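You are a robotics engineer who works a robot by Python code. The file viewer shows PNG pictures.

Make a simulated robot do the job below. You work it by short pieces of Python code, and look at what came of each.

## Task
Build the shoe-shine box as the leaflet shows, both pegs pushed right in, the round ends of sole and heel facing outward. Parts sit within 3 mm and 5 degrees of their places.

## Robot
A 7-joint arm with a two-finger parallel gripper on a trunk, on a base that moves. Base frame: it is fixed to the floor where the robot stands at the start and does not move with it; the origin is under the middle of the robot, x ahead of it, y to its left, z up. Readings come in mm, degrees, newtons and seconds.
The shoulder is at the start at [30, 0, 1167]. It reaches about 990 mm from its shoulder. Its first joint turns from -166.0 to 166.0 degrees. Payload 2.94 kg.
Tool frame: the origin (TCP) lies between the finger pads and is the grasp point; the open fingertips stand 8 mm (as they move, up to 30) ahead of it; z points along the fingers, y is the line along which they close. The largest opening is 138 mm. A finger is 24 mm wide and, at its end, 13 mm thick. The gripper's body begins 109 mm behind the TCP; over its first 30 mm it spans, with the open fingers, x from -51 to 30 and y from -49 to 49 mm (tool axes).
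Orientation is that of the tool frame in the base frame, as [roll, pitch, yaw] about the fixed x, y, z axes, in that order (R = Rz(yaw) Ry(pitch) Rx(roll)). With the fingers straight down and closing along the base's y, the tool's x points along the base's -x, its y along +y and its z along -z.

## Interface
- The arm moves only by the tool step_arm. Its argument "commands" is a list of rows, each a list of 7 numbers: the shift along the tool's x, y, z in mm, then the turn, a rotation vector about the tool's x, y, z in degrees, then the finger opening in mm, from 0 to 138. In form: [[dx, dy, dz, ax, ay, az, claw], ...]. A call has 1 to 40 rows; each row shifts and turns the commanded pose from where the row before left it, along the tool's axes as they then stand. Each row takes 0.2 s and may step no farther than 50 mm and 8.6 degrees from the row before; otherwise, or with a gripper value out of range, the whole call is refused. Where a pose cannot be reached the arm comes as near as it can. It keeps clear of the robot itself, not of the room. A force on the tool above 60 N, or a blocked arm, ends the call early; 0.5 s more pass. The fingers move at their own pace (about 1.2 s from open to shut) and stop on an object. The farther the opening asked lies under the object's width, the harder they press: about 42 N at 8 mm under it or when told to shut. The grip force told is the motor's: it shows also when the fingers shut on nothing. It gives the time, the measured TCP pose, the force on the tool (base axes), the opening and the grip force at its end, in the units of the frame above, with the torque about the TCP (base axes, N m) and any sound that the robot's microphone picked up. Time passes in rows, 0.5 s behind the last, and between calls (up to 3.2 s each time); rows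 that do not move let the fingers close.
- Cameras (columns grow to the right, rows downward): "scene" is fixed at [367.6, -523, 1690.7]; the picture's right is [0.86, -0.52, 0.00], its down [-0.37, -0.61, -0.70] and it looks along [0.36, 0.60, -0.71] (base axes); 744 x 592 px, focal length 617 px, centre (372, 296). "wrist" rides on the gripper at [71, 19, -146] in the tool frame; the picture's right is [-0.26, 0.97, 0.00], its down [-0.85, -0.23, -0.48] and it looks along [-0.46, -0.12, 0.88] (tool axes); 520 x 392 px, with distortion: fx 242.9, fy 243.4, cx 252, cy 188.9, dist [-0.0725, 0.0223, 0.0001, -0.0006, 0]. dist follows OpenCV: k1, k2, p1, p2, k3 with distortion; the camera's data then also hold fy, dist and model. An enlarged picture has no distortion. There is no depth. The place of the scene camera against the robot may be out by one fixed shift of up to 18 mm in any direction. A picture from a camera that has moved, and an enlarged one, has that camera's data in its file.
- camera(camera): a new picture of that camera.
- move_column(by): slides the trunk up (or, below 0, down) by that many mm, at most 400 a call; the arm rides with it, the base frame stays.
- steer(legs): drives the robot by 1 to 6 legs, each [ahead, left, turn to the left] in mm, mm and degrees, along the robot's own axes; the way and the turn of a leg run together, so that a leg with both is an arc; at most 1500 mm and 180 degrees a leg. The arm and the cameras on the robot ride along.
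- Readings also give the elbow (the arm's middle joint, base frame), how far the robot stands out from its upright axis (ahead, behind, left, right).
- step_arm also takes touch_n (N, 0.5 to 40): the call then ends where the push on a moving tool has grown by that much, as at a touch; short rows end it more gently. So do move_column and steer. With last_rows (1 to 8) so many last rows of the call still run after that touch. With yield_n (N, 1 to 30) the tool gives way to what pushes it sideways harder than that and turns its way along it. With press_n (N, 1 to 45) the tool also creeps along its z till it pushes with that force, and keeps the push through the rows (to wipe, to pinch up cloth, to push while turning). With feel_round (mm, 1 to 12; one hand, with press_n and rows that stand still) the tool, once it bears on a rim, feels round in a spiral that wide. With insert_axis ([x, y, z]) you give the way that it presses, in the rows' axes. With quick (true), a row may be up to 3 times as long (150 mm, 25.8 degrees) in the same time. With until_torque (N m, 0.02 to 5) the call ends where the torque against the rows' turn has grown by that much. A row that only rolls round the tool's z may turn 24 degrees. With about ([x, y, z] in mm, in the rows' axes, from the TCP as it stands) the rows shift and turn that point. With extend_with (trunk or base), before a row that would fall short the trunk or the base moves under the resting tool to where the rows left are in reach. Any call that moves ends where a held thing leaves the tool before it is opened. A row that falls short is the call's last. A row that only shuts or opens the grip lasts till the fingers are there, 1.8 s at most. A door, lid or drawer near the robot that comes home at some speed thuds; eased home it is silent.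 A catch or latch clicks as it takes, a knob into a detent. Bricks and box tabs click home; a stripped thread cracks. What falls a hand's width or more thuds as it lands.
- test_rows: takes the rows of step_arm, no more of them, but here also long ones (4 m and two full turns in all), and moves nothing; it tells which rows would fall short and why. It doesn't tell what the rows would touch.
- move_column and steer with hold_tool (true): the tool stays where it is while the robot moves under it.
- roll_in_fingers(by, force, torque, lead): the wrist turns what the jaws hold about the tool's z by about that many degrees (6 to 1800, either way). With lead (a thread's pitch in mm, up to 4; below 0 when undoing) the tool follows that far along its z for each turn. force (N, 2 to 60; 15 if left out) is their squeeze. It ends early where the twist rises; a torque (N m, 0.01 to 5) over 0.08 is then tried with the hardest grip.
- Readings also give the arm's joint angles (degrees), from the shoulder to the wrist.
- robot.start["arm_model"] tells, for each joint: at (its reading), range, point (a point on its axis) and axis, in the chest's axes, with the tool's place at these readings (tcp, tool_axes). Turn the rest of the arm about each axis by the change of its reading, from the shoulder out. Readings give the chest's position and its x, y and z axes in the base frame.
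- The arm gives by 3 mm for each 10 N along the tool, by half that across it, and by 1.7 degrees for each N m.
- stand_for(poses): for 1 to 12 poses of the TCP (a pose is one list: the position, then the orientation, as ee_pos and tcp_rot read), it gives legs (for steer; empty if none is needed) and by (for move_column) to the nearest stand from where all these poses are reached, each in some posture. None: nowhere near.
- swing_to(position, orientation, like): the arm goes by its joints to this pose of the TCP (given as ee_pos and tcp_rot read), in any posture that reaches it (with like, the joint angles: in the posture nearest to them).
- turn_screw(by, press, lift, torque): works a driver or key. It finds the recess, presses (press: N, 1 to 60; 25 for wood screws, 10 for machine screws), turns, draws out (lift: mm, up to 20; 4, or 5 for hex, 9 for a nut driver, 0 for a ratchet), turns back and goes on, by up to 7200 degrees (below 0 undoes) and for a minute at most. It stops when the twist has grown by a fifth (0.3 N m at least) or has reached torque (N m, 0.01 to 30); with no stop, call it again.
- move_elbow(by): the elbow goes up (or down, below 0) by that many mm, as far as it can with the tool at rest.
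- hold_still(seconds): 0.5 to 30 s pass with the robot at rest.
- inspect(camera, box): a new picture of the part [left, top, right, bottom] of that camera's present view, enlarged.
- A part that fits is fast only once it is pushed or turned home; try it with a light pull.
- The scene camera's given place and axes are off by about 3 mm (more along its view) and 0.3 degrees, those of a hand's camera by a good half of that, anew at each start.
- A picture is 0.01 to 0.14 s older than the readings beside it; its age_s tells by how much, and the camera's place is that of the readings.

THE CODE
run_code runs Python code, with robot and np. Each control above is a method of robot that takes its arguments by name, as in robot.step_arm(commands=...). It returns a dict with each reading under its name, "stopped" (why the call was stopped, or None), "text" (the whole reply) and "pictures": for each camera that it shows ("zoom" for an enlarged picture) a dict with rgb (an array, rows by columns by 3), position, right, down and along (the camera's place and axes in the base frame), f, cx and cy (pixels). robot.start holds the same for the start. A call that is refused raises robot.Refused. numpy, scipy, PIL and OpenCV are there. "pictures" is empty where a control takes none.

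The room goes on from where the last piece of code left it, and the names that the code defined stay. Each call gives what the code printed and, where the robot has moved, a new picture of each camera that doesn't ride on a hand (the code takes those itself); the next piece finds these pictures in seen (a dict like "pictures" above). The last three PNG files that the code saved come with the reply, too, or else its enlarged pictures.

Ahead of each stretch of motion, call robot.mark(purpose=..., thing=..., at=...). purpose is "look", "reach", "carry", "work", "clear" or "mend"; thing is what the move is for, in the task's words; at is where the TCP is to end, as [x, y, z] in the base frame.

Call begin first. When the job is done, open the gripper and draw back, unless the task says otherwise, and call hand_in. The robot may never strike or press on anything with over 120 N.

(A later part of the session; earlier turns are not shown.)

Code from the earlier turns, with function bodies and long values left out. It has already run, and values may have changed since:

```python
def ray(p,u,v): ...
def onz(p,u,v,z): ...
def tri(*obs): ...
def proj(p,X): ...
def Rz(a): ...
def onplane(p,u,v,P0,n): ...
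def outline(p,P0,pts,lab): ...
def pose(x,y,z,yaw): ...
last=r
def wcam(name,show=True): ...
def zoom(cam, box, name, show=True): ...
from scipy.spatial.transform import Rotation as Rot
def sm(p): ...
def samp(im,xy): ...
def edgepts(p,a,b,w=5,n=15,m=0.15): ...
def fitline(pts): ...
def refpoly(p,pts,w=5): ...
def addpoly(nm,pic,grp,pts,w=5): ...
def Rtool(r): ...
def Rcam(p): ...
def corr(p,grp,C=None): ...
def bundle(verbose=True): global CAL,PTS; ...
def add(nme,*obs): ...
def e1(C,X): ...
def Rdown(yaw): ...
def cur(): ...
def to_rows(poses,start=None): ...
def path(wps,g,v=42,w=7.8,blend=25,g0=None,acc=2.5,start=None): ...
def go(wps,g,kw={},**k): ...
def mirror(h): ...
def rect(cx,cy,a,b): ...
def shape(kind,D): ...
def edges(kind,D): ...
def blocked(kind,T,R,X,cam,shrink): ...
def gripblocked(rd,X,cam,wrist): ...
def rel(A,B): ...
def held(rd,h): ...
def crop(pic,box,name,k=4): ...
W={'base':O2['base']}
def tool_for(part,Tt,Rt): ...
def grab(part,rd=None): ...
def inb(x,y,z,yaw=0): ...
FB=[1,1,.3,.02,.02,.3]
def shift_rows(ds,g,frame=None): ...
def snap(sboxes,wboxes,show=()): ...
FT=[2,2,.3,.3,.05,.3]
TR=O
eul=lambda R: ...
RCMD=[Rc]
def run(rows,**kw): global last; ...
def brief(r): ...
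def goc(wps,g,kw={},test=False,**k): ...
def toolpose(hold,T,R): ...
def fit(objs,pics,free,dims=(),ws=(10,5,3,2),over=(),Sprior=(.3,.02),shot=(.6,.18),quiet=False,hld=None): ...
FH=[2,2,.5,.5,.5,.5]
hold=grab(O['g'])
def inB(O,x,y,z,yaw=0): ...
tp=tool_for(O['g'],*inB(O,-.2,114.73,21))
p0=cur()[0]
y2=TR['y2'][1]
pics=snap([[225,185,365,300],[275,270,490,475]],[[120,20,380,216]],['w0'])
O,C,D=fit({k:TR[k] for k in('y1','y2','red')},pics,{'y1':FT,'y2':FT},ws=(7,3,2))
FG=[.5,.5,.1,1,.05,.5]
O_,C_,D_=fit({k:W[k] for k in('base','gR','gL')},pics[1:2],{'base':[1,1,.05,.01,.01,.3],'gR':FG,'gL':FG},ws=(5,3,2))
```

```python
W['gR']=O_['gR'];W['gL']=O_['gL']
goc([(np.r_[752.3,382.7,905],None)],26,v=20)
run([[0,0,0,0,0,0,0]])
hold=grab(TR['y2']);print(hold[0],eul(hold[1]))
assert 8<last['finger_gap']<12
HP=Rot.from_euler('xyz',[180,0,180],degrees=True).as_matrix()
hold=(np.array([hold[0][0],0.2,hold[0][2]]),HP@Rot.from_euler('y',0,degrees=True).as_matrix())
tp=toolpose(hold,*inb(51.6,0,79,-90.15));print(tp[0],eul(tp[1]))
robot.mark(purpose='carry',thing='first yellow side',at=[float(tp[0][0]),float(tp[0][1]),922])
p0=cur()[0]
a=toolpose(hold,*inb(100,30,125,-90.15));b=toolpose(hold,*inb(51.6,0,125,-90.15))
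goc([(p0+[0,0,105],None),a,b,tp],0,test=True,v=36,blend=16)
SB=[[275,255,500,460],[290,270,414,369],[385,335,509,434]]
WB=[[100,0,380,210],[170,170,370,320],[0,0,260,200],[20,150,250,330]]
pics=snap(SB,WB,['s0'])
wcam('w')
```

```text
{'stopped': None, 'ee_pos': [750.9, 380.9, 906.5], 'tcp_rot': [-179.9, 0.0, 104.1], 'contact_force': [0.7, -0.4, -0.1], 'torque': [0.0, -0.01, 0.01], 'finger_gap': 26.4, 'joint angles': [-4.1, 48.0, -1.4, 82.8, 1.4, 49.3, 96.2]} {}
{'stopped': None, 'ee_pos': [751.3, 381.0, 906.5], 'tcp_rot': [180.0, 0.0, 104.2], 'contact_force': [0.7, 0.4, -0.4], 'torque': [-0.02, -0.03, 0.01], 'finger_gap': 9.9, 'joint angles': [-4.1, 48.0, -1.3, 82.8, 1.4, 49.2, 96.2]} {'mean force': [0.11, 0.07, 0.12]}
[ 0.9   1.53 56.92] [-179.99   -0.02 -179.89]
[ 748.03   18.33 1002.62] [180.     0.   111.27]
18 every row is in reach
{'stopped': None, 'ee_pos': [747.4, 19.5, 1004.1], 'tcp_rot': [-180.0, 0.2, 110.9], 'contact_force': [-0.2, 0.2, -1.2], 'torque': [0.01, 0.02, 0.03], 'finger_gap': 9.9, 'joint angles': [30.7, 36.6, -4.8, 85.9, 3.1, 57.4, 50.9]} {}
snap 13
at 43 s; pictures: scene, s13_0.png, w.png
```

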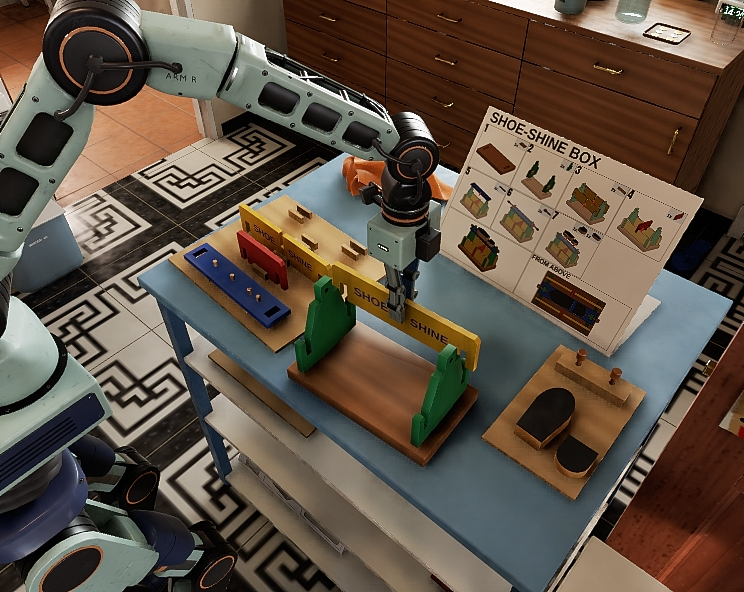

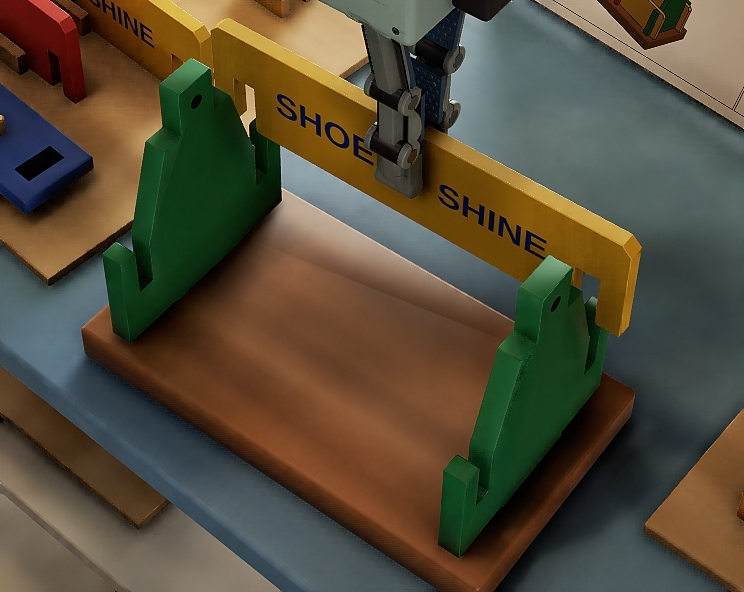

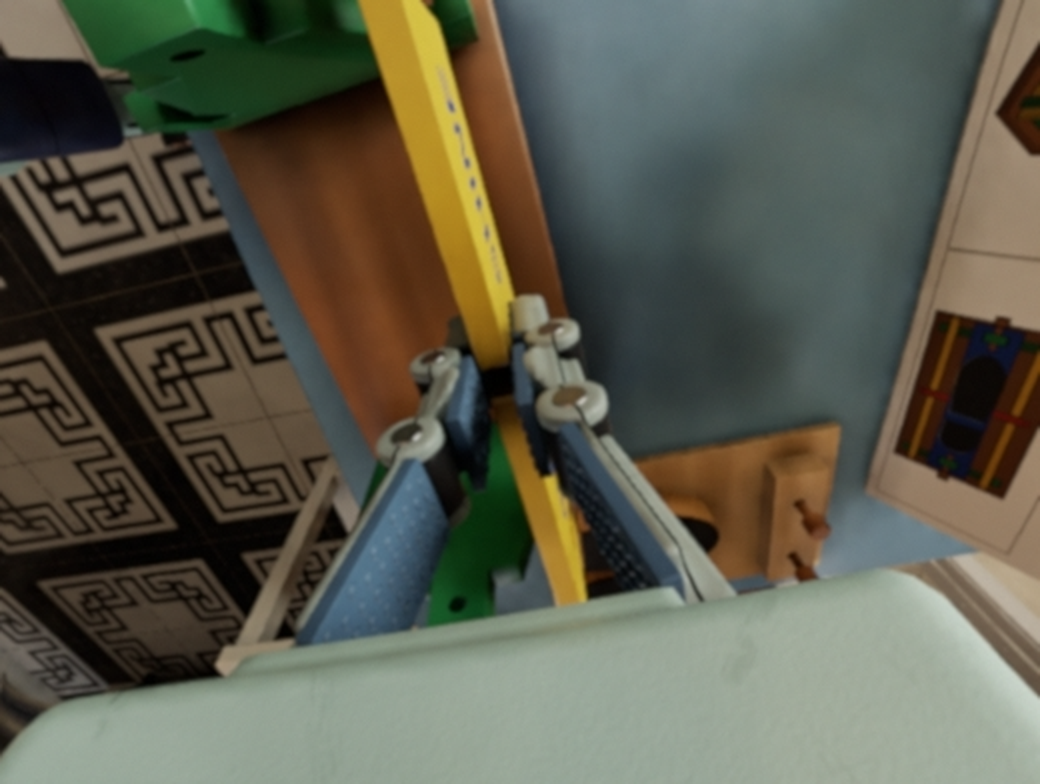

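```python
FB=[.5,.5,.1,.01,.01,.15];FG=[.5,.5,.15,.6,.05,.3]
def objs_(**k): return {**W,**k}
O,C,D=fit(objs_(h=['yellow',*held(last,hold)]),pics,{'base':FB,'gR':FG,'gL':FG,'h':FH},over=[pics[3][0],pics[4][0],pics[2][0]])
def yerr(O,side,k='h'):
    out=[]
    for gk,s in(('gL',-1),('gR',1)):
        X=O[k][1]+O[k][2]@np.array([s*114.9,0,0]);e=O[gk][2].T@(X-O[gk][1])-[side*51.9,0,0];out.append(e);print(gk,e)
    return np.array(out)
yerr(O,1)
```

```text
n 2206 of 2598 med px 0.4
base [699.57   1.01 866.68] [ 0.    0.   21.38]
gR [ 740.89 -106.82  866.86] [ 0.07  0.21 21.56] | rel base [  -0.83 -115.47    0.18] [0.07 0.21 0.18]
gL [657.69 107.28 867.3 ] [ 0.12  0.05 21.44] | rel base [ -0.26 114.22   0.62] [0.12 0.04 0.06]
h [748.39  19.54 946.82] [  1.22  -0.22 -69.05] | rel base [52.22 -0.54 80.15] [  1.22  -0.22 -90.43]
 cam S [-0.11 -0.08  0.32  0.   -0.01  0.01]
 cam w13 [ 0.78 -0.08  0.37  0.07  0.22  0.02]
gL [ 1.38  0.24 79.12]
gR [-0.01 -0.04 80.6 ]
at 43 s; pictures: o_w13_0.png, o_w13_1.png, o_s13_2.png
```

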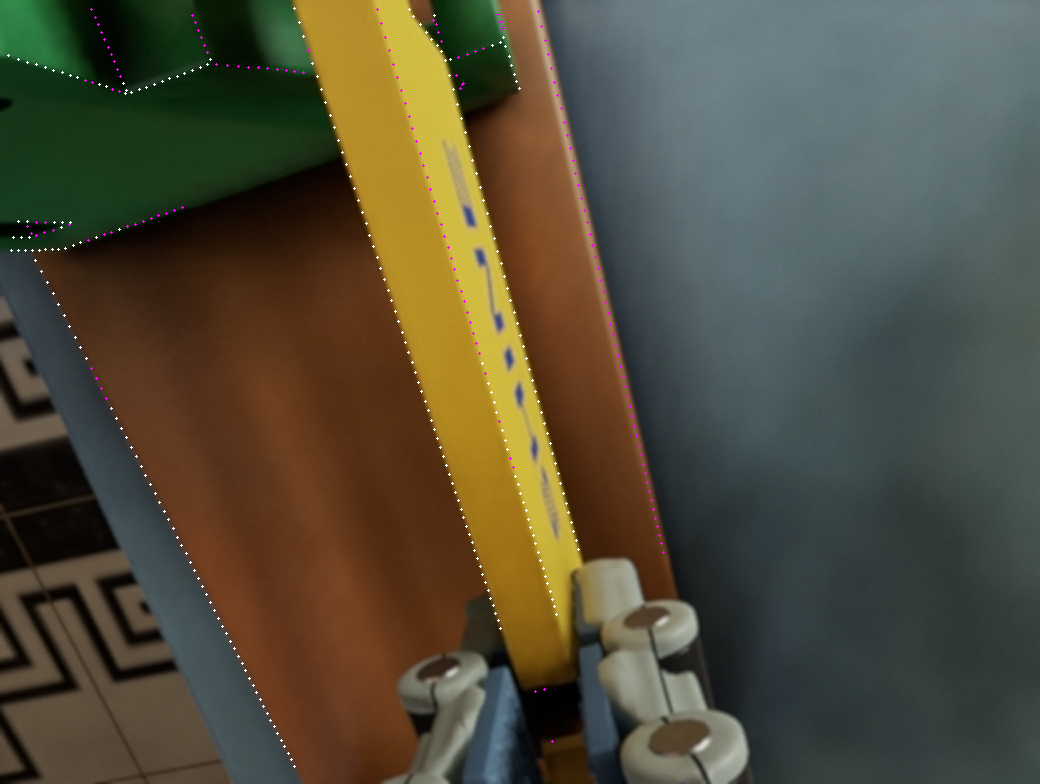

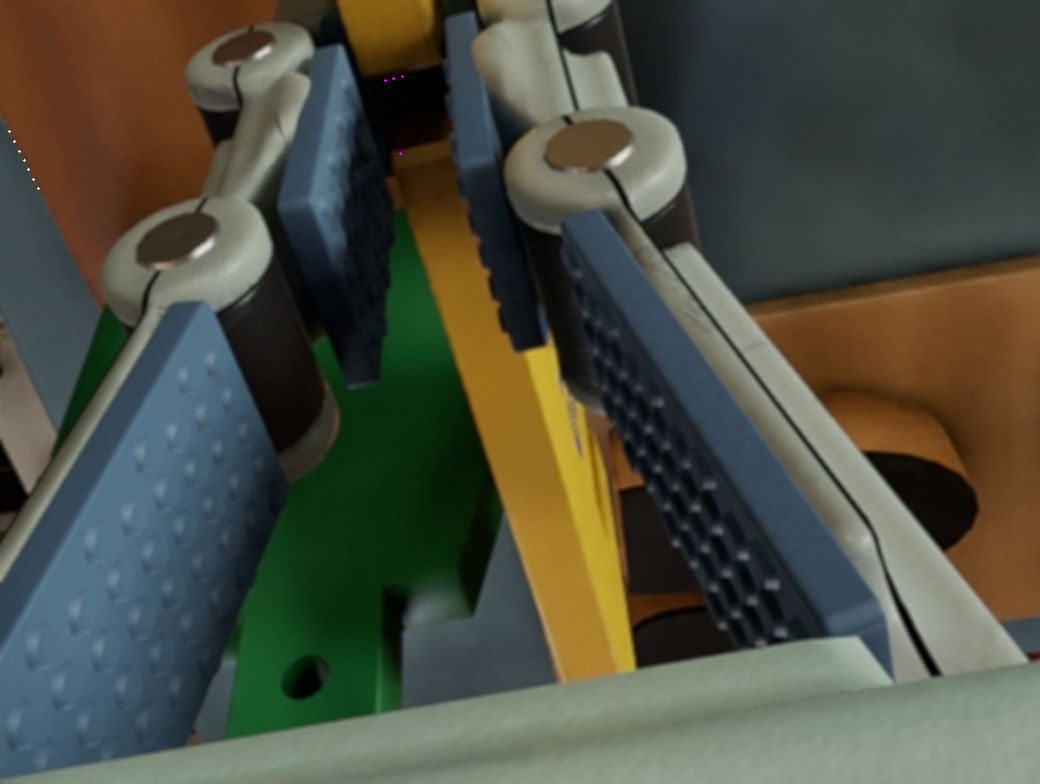

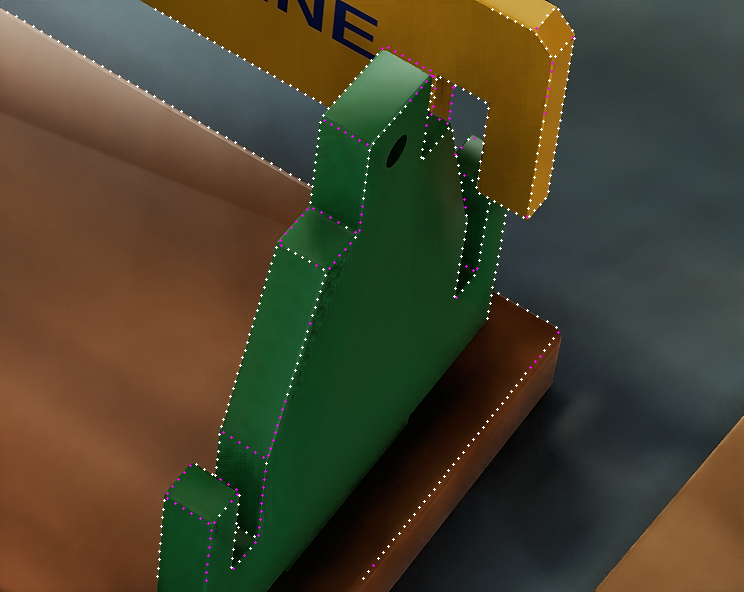

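```python
def part_rows(part,d,rot,downs,g=0):
    """first row: shift d and turn rot (base-board axes, about the part's origin); then plain downs"""
    Rb=W['base'][2];dR=Rot.from_rotvec(Rb@np.array(rot,float),degrees=True).as_matrix()
    p,R=tool_for(part,part[1]+Rb@np.array(d,float),dR@part[2]);ps=[(p,R,g)]
    for z in downs: p=p-[0,0,z];ps.append((p,R,g))
    return to_rows(ps)
for k in('base','gR','gL'): W[k]=O[k]
hold=grab(O['h']);print(hold[0],eul(hold[1]))
r=run(part_rows(O['h'],(-.3,-.1,-3),(0.2,0,.35),[4,4,4,5,5,5,5,4]),touch_n=4)
pics=snap(SB,WB)
O,C,D=fit(objs_(h=['yellow',*held(last,hold)]),pics,{'base':FB,'gR':FG,'gL':FG,'h':FH},over=[pics[3][0],pics[1][0],pics[2][0]])
yerr(O,1)
```

```text
[-0.12  0.94 57.28] [-178.78    0.02  179.95]
{'stopped': None, 'ee_pos': [747.0, 19.6, 963.4], 'tcp_rot': [-179.7, -0.1, 111.7], 'contact_force': [0.9, -0.6, -1.3], 'torque': [0.02, 0.02, -0.02], 'finger_gap': 9.9, 'joint angles': [30.8, 40.2, -4.5, 87.0, 3.5, 53.2, 49.9]} {}
snap 14
n 1745 of 2265 med px 0.34
base [699.96   0.96 866.7 ] [ 0.    0.   21.21]
gR [ 740.92 -107.17  866.83] [ 0.06  0.21 21.54] | rel base [  -0.95 -115.63    0.14] [0.06 0.2  0.33]
gL [657.38 107.43 867.27] [-0.05  0.02 22.06] | rel base [ -1.16 114.66   0.56] [-0.05  0.01  0.85]
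h [747.79  19.4  906.46] [  0.83  -0.05 -68.48] | rel base [51.26 -0.11 39.76] [  0.83  -0.05 -89.7 ]
 cam S [ 0.08  0.01 -0.03 -0.01 -0.   -0.  ]
 cam w14 [-0.51  0.35 -0.52  0.08  0.23 -0.05]
gL [-0.1  -0.68 39.11]
gR [ 0.78  0.35 39.92]
at 46 s; pictures: scene, o_w14_0.png, o_s14_1.png, o_s14_2.png
```

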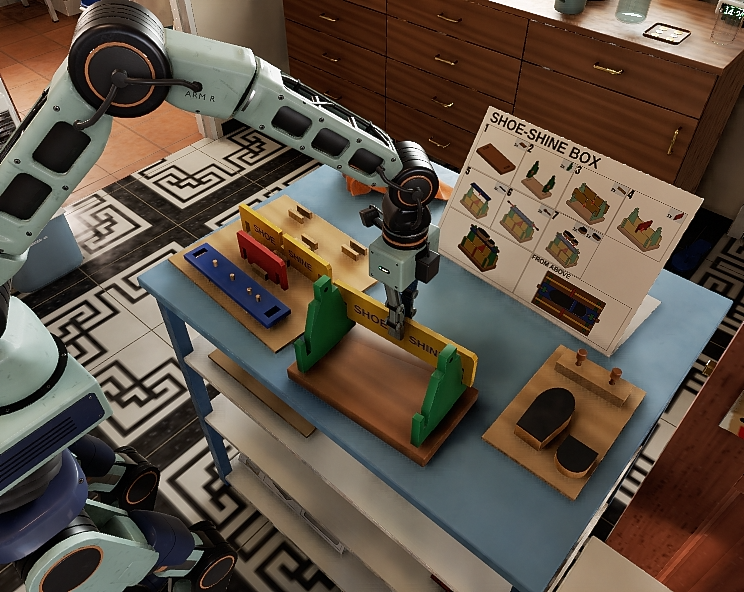

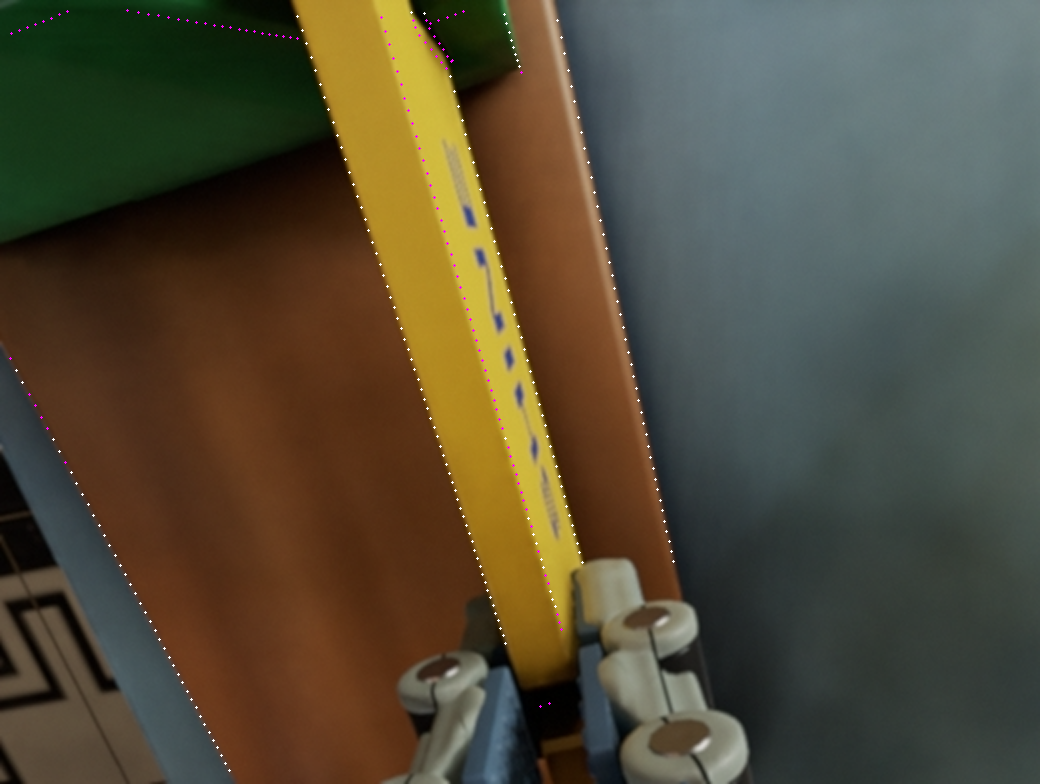

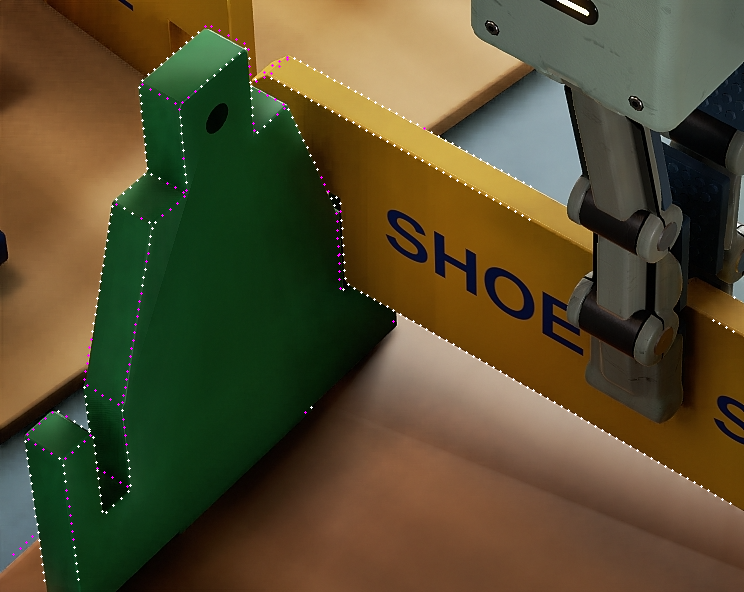

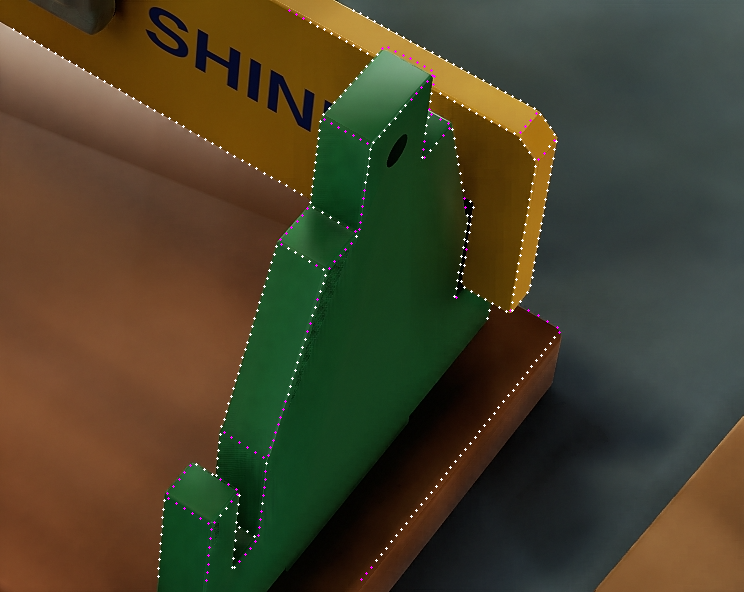

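```python
r=run(part_rows(O['h'],(-.1,-.2,-1.5),(0,0,-.12),[2,2,2,3,4,5,5,5,4,3,2,2,2,2]),touch_n=10)
pics=snap(SB,WB[:1])
O,C,D=fit(objs_(h=['yellow',*held(last,hold)]),pics,{'base':FB,'gR':FG,'gL':FG,'h':FH},over=[pics[0][0]])
yerr(O,1)
```

```text
{'stopped': None, 'ee_pos': [746.1, 18.1, 925.3], 'tcp_rot': [179.9, -0.1, 111.5], 'contact_force': [1.9, 1.4, 7.8], 'torque': [0.0, 0.03, -0.03], 'finger_gap': 9.9, 'joint angles': [31.0, 43.7, -4.4, 88.2, 4.2, 48.4, 49.5]} {}
snap 15
n 1396 of 1592 med px 0.36
base [699.95   1.13 866.69] [ 0.    0.   21.22]
gR [ 740.79 -106.75  866.85] [ 0.14  0.2  21.63] | rel base [  -0.98 -115.35    0.16] [0.13 0.2  0.41]
gL [657.42 107.27 867.29] [ 0.17  0.03 21.74] | rel base [ -1.22 114.34   0.59] [0.17 0.02 0.52]
h [747.33  19.25 868.06] [  0.24  -0.08 -68.69] | rel base [50.73 -0.26  1.37] [  0.24  -0.08 -89.92]
 cam S [ 0.04 -0.    0.15  0.   -0.01  0.  ]
 cam w15 [-0.18 -0.31 -0.89  0.04  0.08 -0.11]
gL [-0.12 -0.16  0.64]
gR [-0.03 -0.17  1.56]
at 49 s; pictures: scene, o_s15_0.png
```

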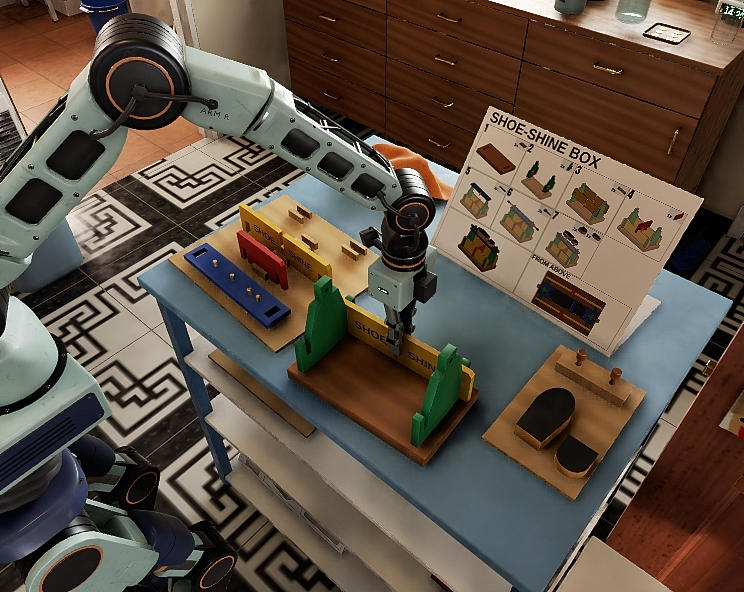

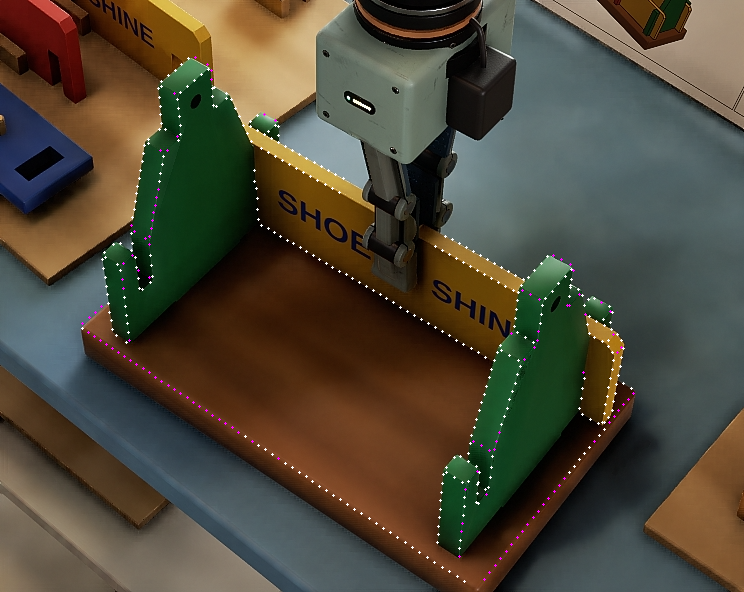

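```python
robot.mark(purpose='work',thing='first yellow side',at=[746.1,18.1,924.5])
r=run([[0,0,2.5,0,0,0,0]])
z_=last['ee_pos'][2]
assert z_>923.8 and last['contact_force'][2]>10
for k in('gR','gL'): W[k]=O[k]
W['base']=['base',np.array([699.6,0.7,866.9]),Rz(21.4)]
W['yF']=O['h']
robot.mark(purpose='clear',thing='first yellow side',at=[746.1,18.1,1085])
r=run([[0,0,-4,0,0,0,34],[0,0,0,0,0,0,34]])
p0=cur()[0];y1=TR['y1'][1]
robot.mark(purpose='reach',thing='second yellow side',at=[699.2,368.8,906])
goc([(np.r_[p0[:2],1085],None),(np.r_[y1[:2],1050],Rdown(104.07)),(np.r_[y1[:2],930],Rdown(104.07))],34,test=True,blend=30)
pics=snap([[225,185,365,300]]+SB,[[120,20,380,216]],['w0'])
O,C,D=fit({k:TR[k] for k in('y1','red')},[pics[0],pics[-1]],{'y1':FT,'red':FT},ws=(7,3,2))
FY=[.5,.5,.3,.6,.1,.2]
O_,C_,D_=fit(W,pics[1:4],{'base':FB,'gR':FG,'gL':FG,'yF':FY},ws=(5,3,2))
```

```text
{'stopped': None, 'ee_pos': [746.1, 18.1, 925.3], 'tcp_rot': [180.0, -0.1, 111.5], 'contact_force': [-0.9, 2.5, 15.2], 'torque': [0.06, 0.1, -0.07], 'finger_gap': 9.9, 'joint angles': [31.0, 43.8, -4.5, 88.0, 4.2, 48.5, 49.5]} {}
{'stopped': None, 'ee_pos': [746.5, 19.7, 920.8], 'tcp_rot': [180.0, -0.1, 111.5], 'contact_force': [-0.2, -0.3, 0.2], 'torque': [0.01, -0.01, 0.0], 'finger_gap': 34.3, 'joint angles': [32.1, 43.8, -2.8, 88.4, 2.7, 47.9, 50.6]} {}
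18 every row is in reach
{'stopped': None, 'ee_pos': [699.3, 367.7, 929.3], 'tcp_rot': [180.0, 0.1, 104.1], 'contact_force': [-0.5, 0.4, 1.2], 'torque': [0.0, 0.01, 0.0], 'finger_gap': 34.3, 'joint angles': [-3.6, 38.7, 0.3, 96.2, -0.2, 45.1, 97.9]} {}
snap 16
n 762 of 907 med px 0.45
y1 [699.28 369.5  849.32] [  0.16   0.   -75.9 ]
red [645.76 356.09 849.85] [  0.18  -0.03 -75.85]
 cam S [-0.14  0.09  0.03  0.    0.    0.01]
 cam w16 [ 0.61 -0.5   0.87  0.13  0.24  0.01]
n 1345 of 1500 med px 0.4
base [699.4    0.64 866.89] [-0.    0.   21.52]
gR [ 740.85 -106.63  866.85] [ 0.17  0.19 21.67] | rel base [  -0.78 -115.     -0.04] [0.18 0.19 0.15]
gL [657.44 107.32 867.28] [ 0.21  0.02 21.78] | rel base [  0.1  114.63   0.39] [0.21 0.02 0.26]
yF [747.35  19.24 867.99] [  0.19  -0.07 -68.69] | rel base [51.43 -0.29  1.1 ] [  0.19  -0.07 -90.21]
 cam S [ 0.03 -0.04  0.18  0.01 -0.   -0.  ]
at 54 s; pictures: scene, w16_0.png
```

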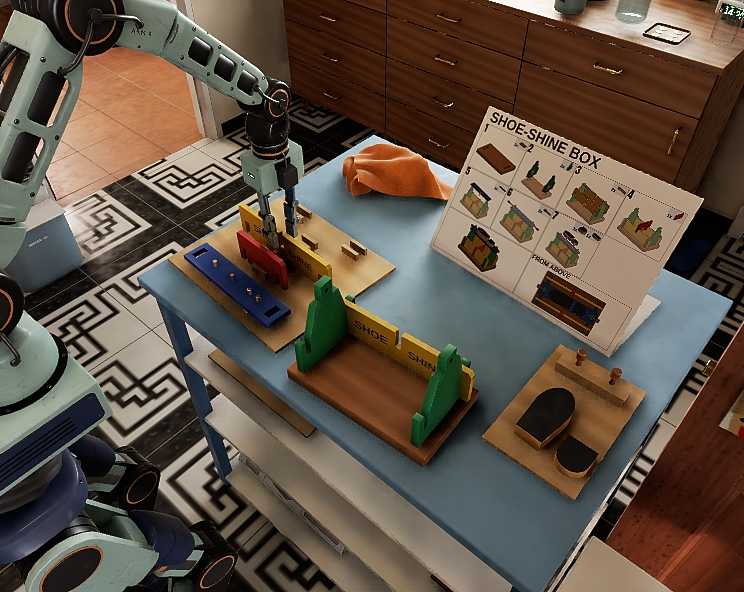

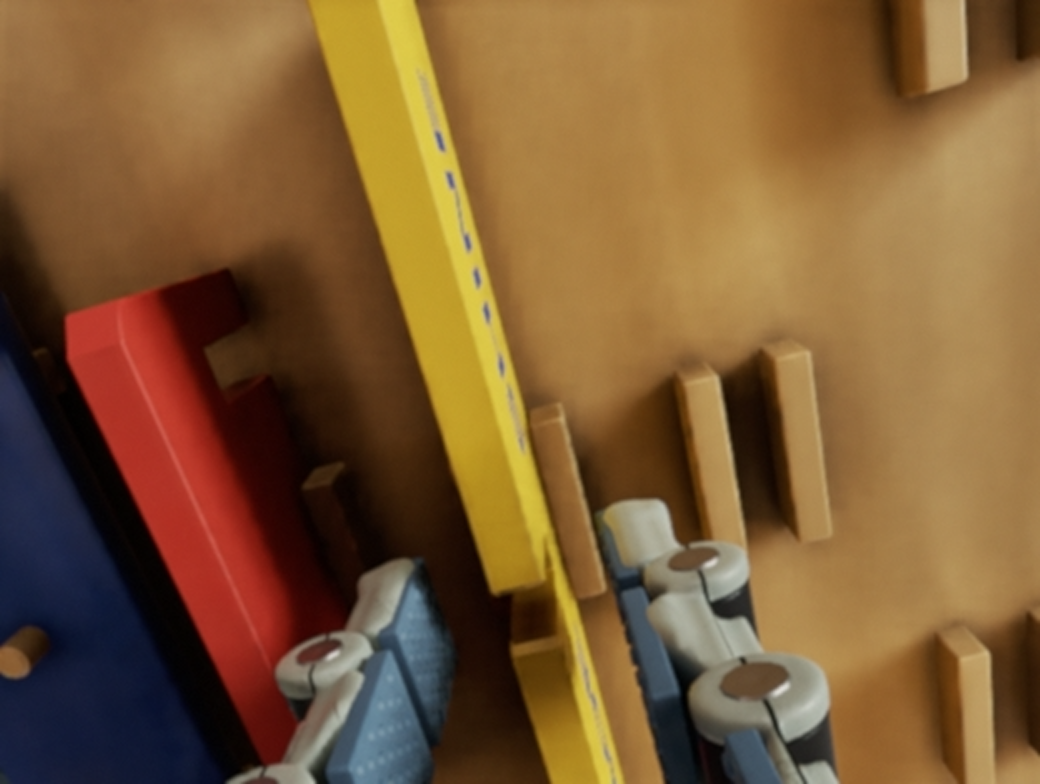

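```python
for k in('gR','gL','yF'): W[k]=O_[k]
goc([(np.r_[699.6,369.0,905.5],None)],26,v=20)
run([[0,0,0,0,0,0,0]])
hold=grab(TR['y1']);print(hold[0],eul(hold[1]))
assert 8<last['finger_gap']<12
hold=(np.array([hold[0][0]-.6,0.7,hold[0][2]]),HP)
tp=toolpose(hold,*inb(-52.6,-.2,79,-90.1));print(tp[0],eul(tp[1]))
robot.mark(purpose='carry',thing='second yellow side',at=[float(tp[0][0]),float(tp[0][1]),925])
p0=cur()[0]
a=toolpose(hold,*inb(-70,285,120,-90.1));b=toolpose(hold,*inb(-58,0,120,-90.1))
ps=path([(p0+[0,0,105],RCMD[0]),a,b,tp],0,v=36,blend=16,start=(p0,RCMD[0]))
for p,R,g in ps: print(rel(W['base'],['y',p+R@hold[0],R@hold[1]]))
```

```text
{'stopped': None, 'ee_pos': [699.1, 369.1, 906.4], 'tcp_rot': [180.0, 0.1, 104.1], 'contact_force': [0.3, -0.5, 0.0], 'torque': [0.0, 0.0, 0.0], 'finger_gap': 26.3, 'joint angles': [-4.0, 41.3, 0.1, 96.3, -0.1, 42.4, 98.1]} {}
{'stopped': None, 'ee_pos': [698.8, 369.7, 908.2], 'tcp_rot': [180.0, 0.1, 104.1], 'contact_force': [1.3, -0.4, 0.2], 'torque': [0.04, 0.0, -0.03], 'finger_gap': 9.7, 'joint angles': [-3.9, 41.3, 0.1, 96.1, -0.1, 42.6, 98.0]} {'mean force': [0.33, 0.03, -0.01]}
[-0.85  0.3  58.61] [-179.99   -0.09 -179.96]
[ 649.52  -17.58 1004.51] [180.    0.  111.3]
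(array([134.4 , 342.32, -11.32]), array([  0.  ,   0.  , -97.33]))
(array([134.4 , 342.32,   6.66]), array([  0.  ,   0.  , -97.33]))
(array([134.4 , 342.32,  36.62]), array([  0.  ,   0.  , -97.33]))
(array([134.39, 342.32,  72.57]), array([  0.  ,   0.  , -97.33]))
(array([114.58, 336.76,  90.82]), array([  0.  ,   0.  , -96.63]))
(array([ 80.4 , 327.18,  96.22]), array([  0.  ,   0.  , -95.42]))
(array([ 46.22, 317.59, 101.63]), array([  0.  ,   0.  , -94.21]))
(array([ 12.04, 308.  , 107.03]), array([  0.,   0., -93.]))
(array([-22.15, 298.42, 112.43]), array([  0.  ,   0.  , -91.79]))
(array([-56.28, 288.8 , 117.83]), array([  0.  ,   0.  , -90.59]))
(array([-69.09, 263.46, 120.  ]), array([  0. ,   0. , -90.1]))
(array([-67.58, 227.57, 120.  ]), array([  0. ,   0. , -90.1]))
(array([-66.07, 191.68, 120.  ]), array([  0. ,   0. , -90.1]))
(array([-64.56, 155.78, 120.  ]), array([  0. ,   0. , -90.1]))
(array([-63.05, 119.89, 120.  ]), array([  0. ,   0. , -90.1]))
(array([-61.54,  83.99, 120.  ]), array([  0. ,   0. , -90.1]))
(array([-60.03,  48.1 , 120.  ]), array([  0. ,   0. , -90.1]))
(array([-58.49,  12.44, 119.76]), array([  0. ,   0. , -90.1]))
(array([-55.7 ,  -0.09, 102.56]), array([  0. ,   0. , -90.1]))
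(array([-53.38,  -0.17,  84.89]), array([  0. ,   0. , -90.1]))
(array([-52.6,  -0.2,  79. ]), array([  0. ,   0. , -90.1]))
at 56 s; pictures: scene
```

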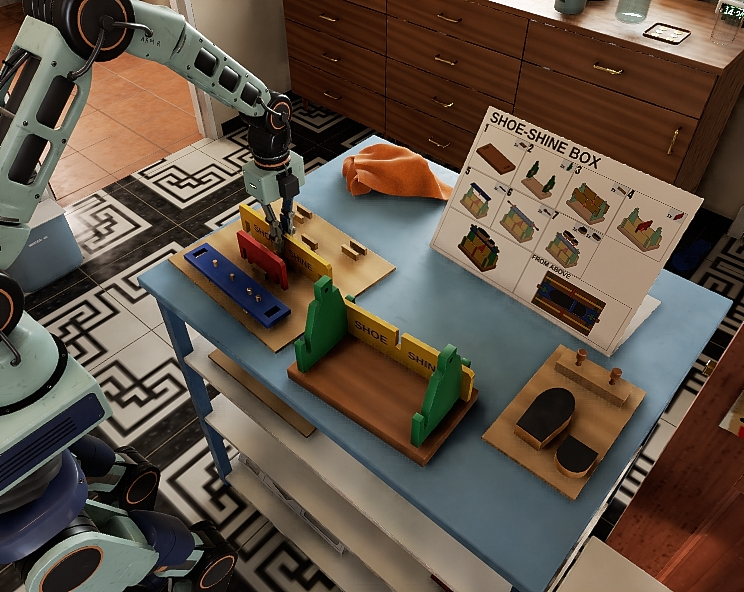

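```python
goc([(p0+[0,0,105],None),a,b,tp],0,test=True,v=36,blend=22)
SB2=[[275,255,500,460],[265,270,389,369],[365,345,489,444]]
pics=snap(SB2,[[100,0,380,210],[260,0,520,200],[260,130,520,330]],['s0'])
O,C,D=fit(objs_(h=['yellow',*held(last,hold)]),pics,{'base':FB,'gR':FG,'gL':FG,'yF':FY,'h':FH},over=[pics[3][0],pics[2][0]])
yerr(O,-1)
```

```text
21 every row is in reach
{'stopped': None, 'ee_pos': [651.1, -15.2, 1004.2], 'tcp_rot': [-180.0, 0.2, 111.0], 'contact_force': [-0.5, -0.1, -0.8], 'torque': [0.01, 0.01, -0.05], 'finger_gap': 9.7, 'joint angles': [29.9, 26.4, -14.3, 104.5, 8.1, 50.0, 39.1]} {}
snap 17
n 2345 of 2550 med px 0.26
base [699.31   0.67 866.89] [-0.    0.   21.49]
gR [ 740.95 -106.68  866.9 ] [ 0.05  0.19 21.59] | rel base [  -0.58 -115.14    0.01] [0.05 0.19 0.1 ]
gL [657.41 107.28 867.32] [-0.04  0.02 21.9 ] | rel base [  0.07 114.55   0.44] [-0.03  0.02  0.41]
yF [747.15  19.34 867.8 ] [  0.03  -0.06 -68.61] | rel base [51.35 -0.16  0.92] [  0.03  -0.06 -90.1 ]
h [650.76 -16.05 945.21] [ -0.6   -0.05 -68.98] | rel base [-51.3    2.23  78.33] [ -0.6   -0.05 -90.47]
 cam S [ 0.04  0.1  -0.06  0.   -0.01 -0.  ]
 cam w17 [ 0.6  -0.42  0.59 -0.05  0.16  0.02]
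gL [ 1.47  2.89 77.76]
gR [-0.02  2.63 78.25]
at 61 s; pictures: scene, s17_0.png, o_w17_0.png, o_s17_2.png
```

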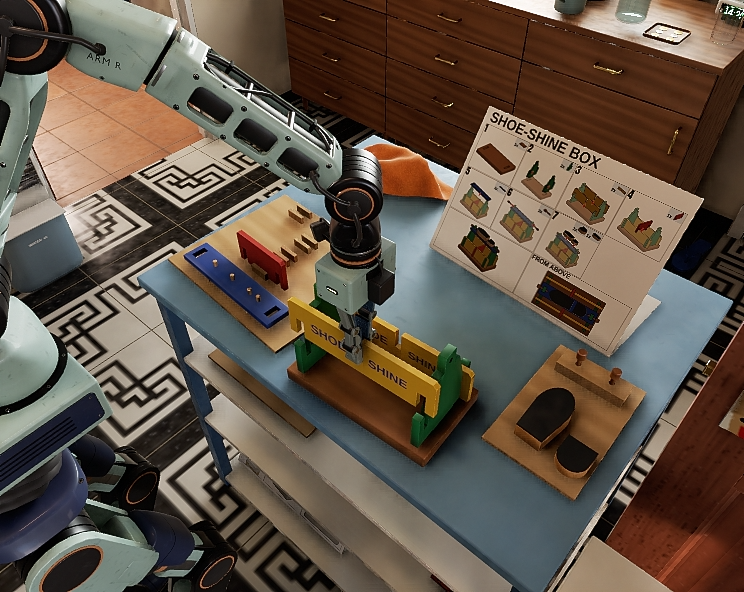

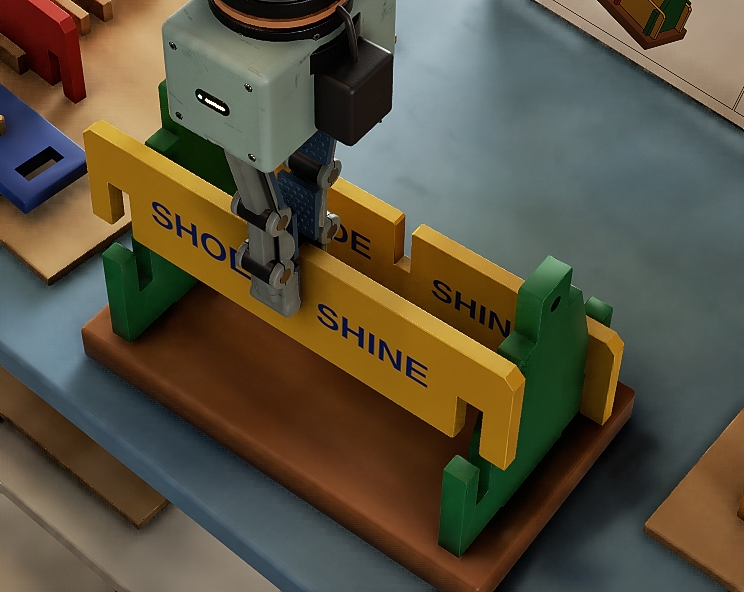

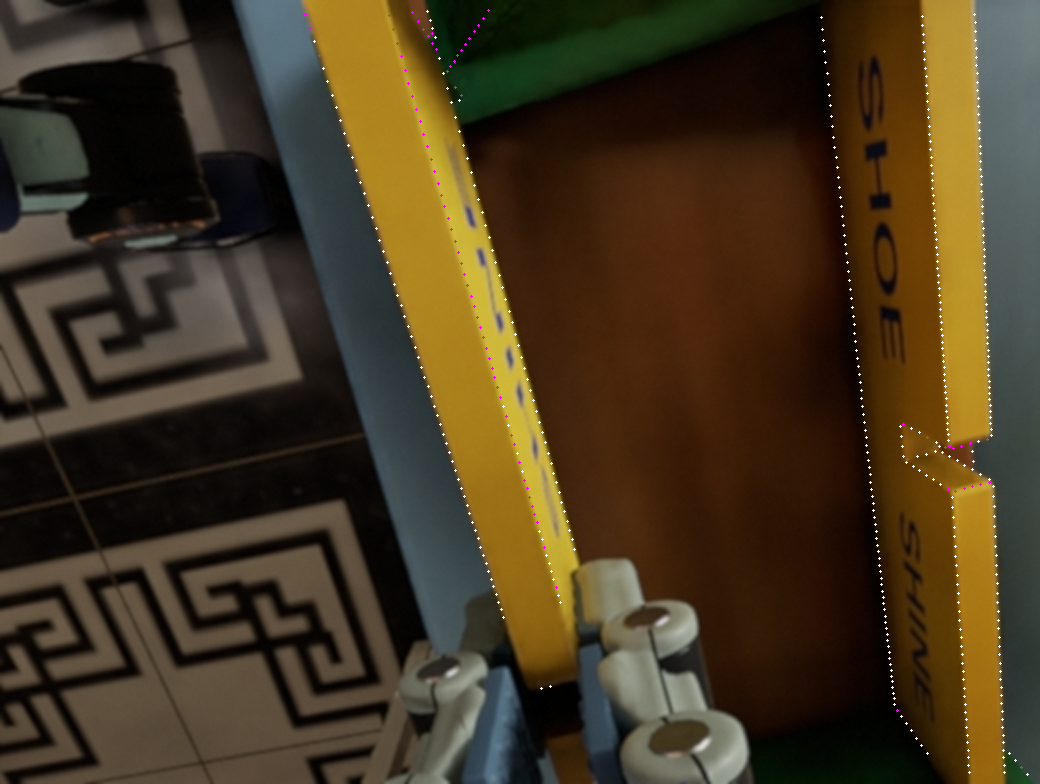

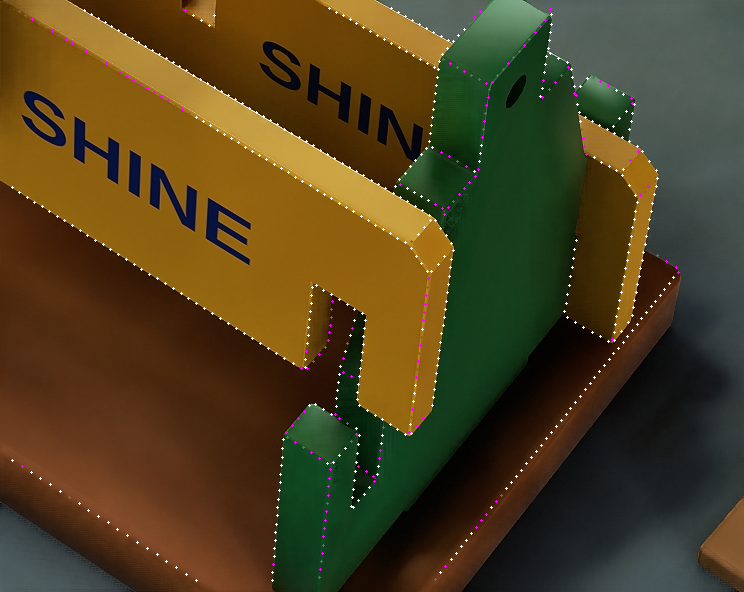

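```python
for k in('gR','gL','yF'): W[k]=O[k]
hold=grab(O['h']);print(hold[0],eul(hold[1]))
r=run(part_rows(O['h'],(-.6,-2.5,-2),(0,0,.15),[2,2,3,4]),touch_n=4)
WB2=[[100,0,380,210],[260,0,520,200],[260,130,520,330]]
pics=snap(SB2,WB2)
O,C,D=fit(objs_(h=['yellow',*held(last,hold)]),pics,{'base':FB,'gR':FG,'gL':FG,'yF':FY,'h':FH},over=[pics[1][0],pics[2][0]])
yerr(O,-1)
```

```text
[-0.46 -0.62 58.99] [179.4   -0.15 179.98]
{'stopped': None, 'ee_pos': [648.9, -19.9, 991.0], 'tcp_rot': [179.9, 0.1, 111.5], 'contact_force': [0.7, -0.5, -1.0], 'torque': [0.01, -0.01, 0.0], 'finger_gap': 9.7, 'joint angles': [30.6, 27.7, -14.0, 104.9, 8.5, 48.3, 37.8]} {}
snap 18
n 2330 of 2571 med px 0.26
base [699.16   0.75 866.88] [-0.   -0.   21.48]
gR [ 740.97 -106.72  866.89] [ 0.35  0.19 21.63] | rel base [  -0.46 -115.32    0.01] [0.35 0.19 0.14]
gL [657.41 107.33 867.33] [ 0.22  0.03 21.88] | rel base [  0.19 114.46   0.44] [0.22 0.03 0.39]
yF [747.25  19.   867.83] [  0.03  -0.02 -68.65] | rel base [51.44 -0.64  0.95] [  0.03  -0.02 -90.13]
h [649.86 -19.73 932.44] [ -0.61   0.01 -68.46] | rel base [-53.37  -1.01  65.56] [ -0.61   0.01 -89.95]
 cam S [-0.06  0.1  -0.    0.01 -0.    0.  ]
 cam w18 [ 0.58 -0.11 -0.15  0.07  0.28  0.02]
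gL [-1.8   0.05 65.11]
gR [-1.12 -0.06 65.37]
at 62 s; pictures: scene, o_s18_1.png, o_s18_2.png
```

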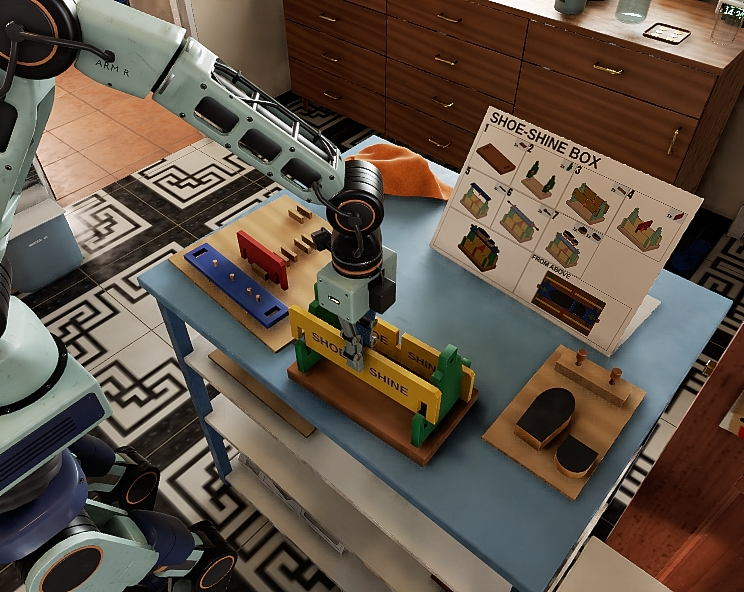

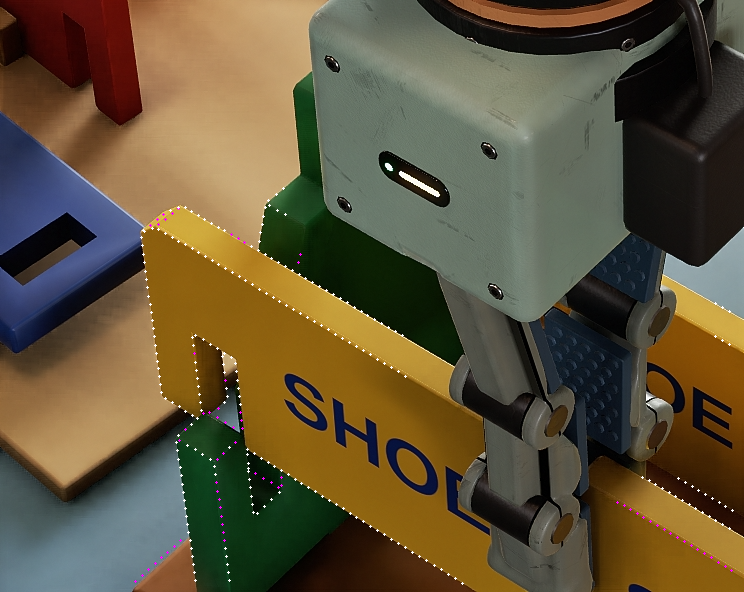

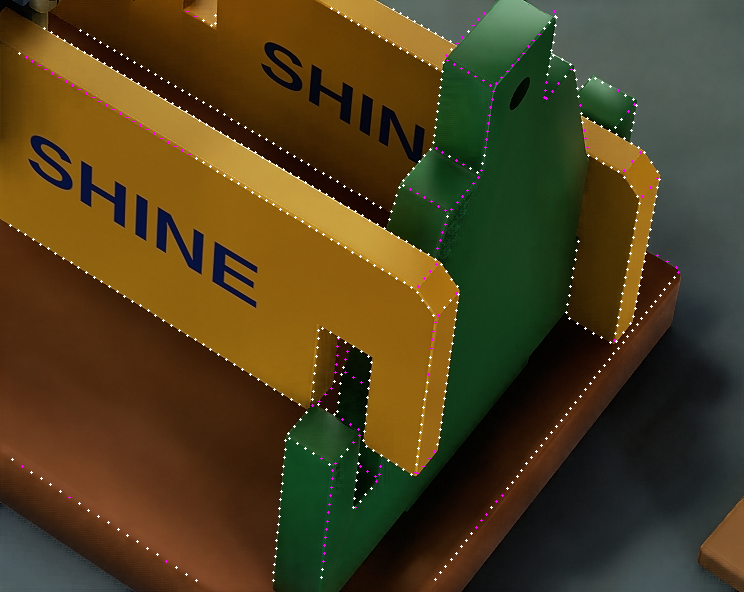

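```python
r=run(part_rows(O['h'],(.9,.4,-3),(0,0,-.1),[5,5,5,5,3]),touch_n=4)
pics=snap(SB2,WB2)
O,C,D=fit(objs_(h=['yellow',*held(last,hold)]),pics,{'base':FB,'gR':FG,'gL':FG,'yF':FY,'h':FH},over=[pics[0][0]])
yerr(O,-1)
```

```text
{'stopped': None, 'ee_pos': [652.3, -20.7, 964.9], 'tcp_rot': [-180.0, 0.2, 111.5], 'contact_force': [-0.2, 0.8, -0.3], 'torque': [0.02, -0.02, -0.03], 'finger_gap': 9.7, 'joint angles': [31.0, 30.7, -13.5, 105.4, 9.5, 44.9, 37.2]} {}
snap 19
n 2174 of 2385 med px 0.27
base [699.14   0.76 866.9 ] [-0.    0.   21.47]
gR [ 741.32 -106.68  866.86] [ 0.05  0.16 21.57] | rel base [  -0.08 -115.43   -0.03] [0.05 0.16 0.1 ]
gL [657.6  107.36 867.33] [ 0.17  0.03 21.88] | rel base [  0.36 114.4    0.43] [0.17 0.03 0.41]
yF [747.37  18.98 867.86] [ -0.35  -0.01 -68.66] | rel base [51.55 -0.71  0.96] [ -0.35  -0.01 -90.14]
h [652.14 -20.19 905.78] [ -0.61  -0.11 -68.55] | rel base [-51.41  -2.29  38.88] [ -0.61  -0.11 -90.03]
 cam S [-0.04  0.1   0.06  0.    0.    0.  ]
 cam w19 [-0.32 -0.21  0.33  0.01  0.23 -0.02]
gL [ 0.16 -1.31 38.22]
gR [ 0.4  -1.64 38.99]
at 64 s; pictures: scene, o_s19_0.png
```

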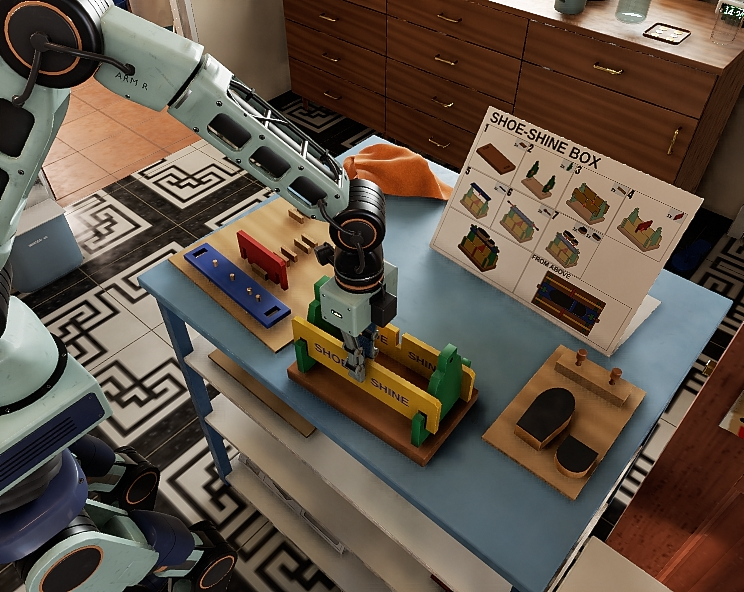

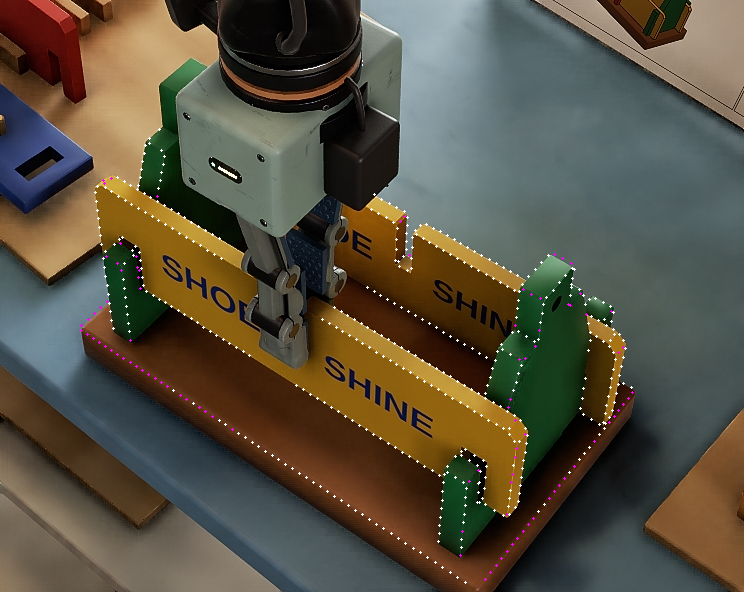

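```python
r=run(part_rows(O['h'],(-.4,1.0,-1),(0,0,0),[1.5,2,2,3,4,5,5,5,4,3,2,2,2,2,2]),touch_n=12)
pics=snap(SB2,WB2)
O,C,D=fit(objs_(h=['yellow',*held(last,hold)]),pics,{'base':FB,'gR':FG,'gL':FG,'yF':FY,'h':FH},over=[pics[0][0]])
yerr(O,-1)
```

```text
{'stopped': "stopped in row 16: the force on the tool changed by as much as was asked; the commanded pose now lies on the row's line, as far along as the tool got", 'ee_pos': [651.4, -18.5, 925.8], 'tcp_rot': [179.9, 0.1, 111.5], 'contact_force': [0.0, 1.0, 1.5], 'torque': [-0.26, -0.07, -0.05], 'finger_gap': 9.7, 'joint angles': [33.0, 34.4, -10.9, 106.6, 9.5, 39.9, 37.2]} {}
snap 20
n 1805 of 2072 med px 0.33
base [699.17   0.9  866.87] [-0.   -0.   21.44]
gR [ 741.05 -106.79  866.89] [ 0.06  0.16 21.76] | rel base [  -0.38 -115.55    0.01] [0.06 0.16 0.32]
gL [657.5  107.59 867.31] [ 0.25  0.02 21.7 ] | rel base [  0.21 114.54   0.44] [0.26 0.02 0.26]
yF [747.4   19.09 868.09] [  0.12   0.   -68.63] | rel base [51.55 -0.7   1.22] [  0.12   0.   -90.07]
h [650.54 -18.74 867.36] [ -0.52   0.11 -68.5 ] | rel base [-52.44  -0.51   0.49] [ -0.52   0.11 -89.94]
 cam S [-0.06  0.13  0.11  0.01  0.    0.01]
 cam w20 [ 0.26 -0.82 -1.07  0.1   0.29 -0.09]
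gL [-0.86  0.1   0.26]
gR [-0.04  0.43  0.1 ]
at 68 s; pictures: scene, o_s20_0.png
```

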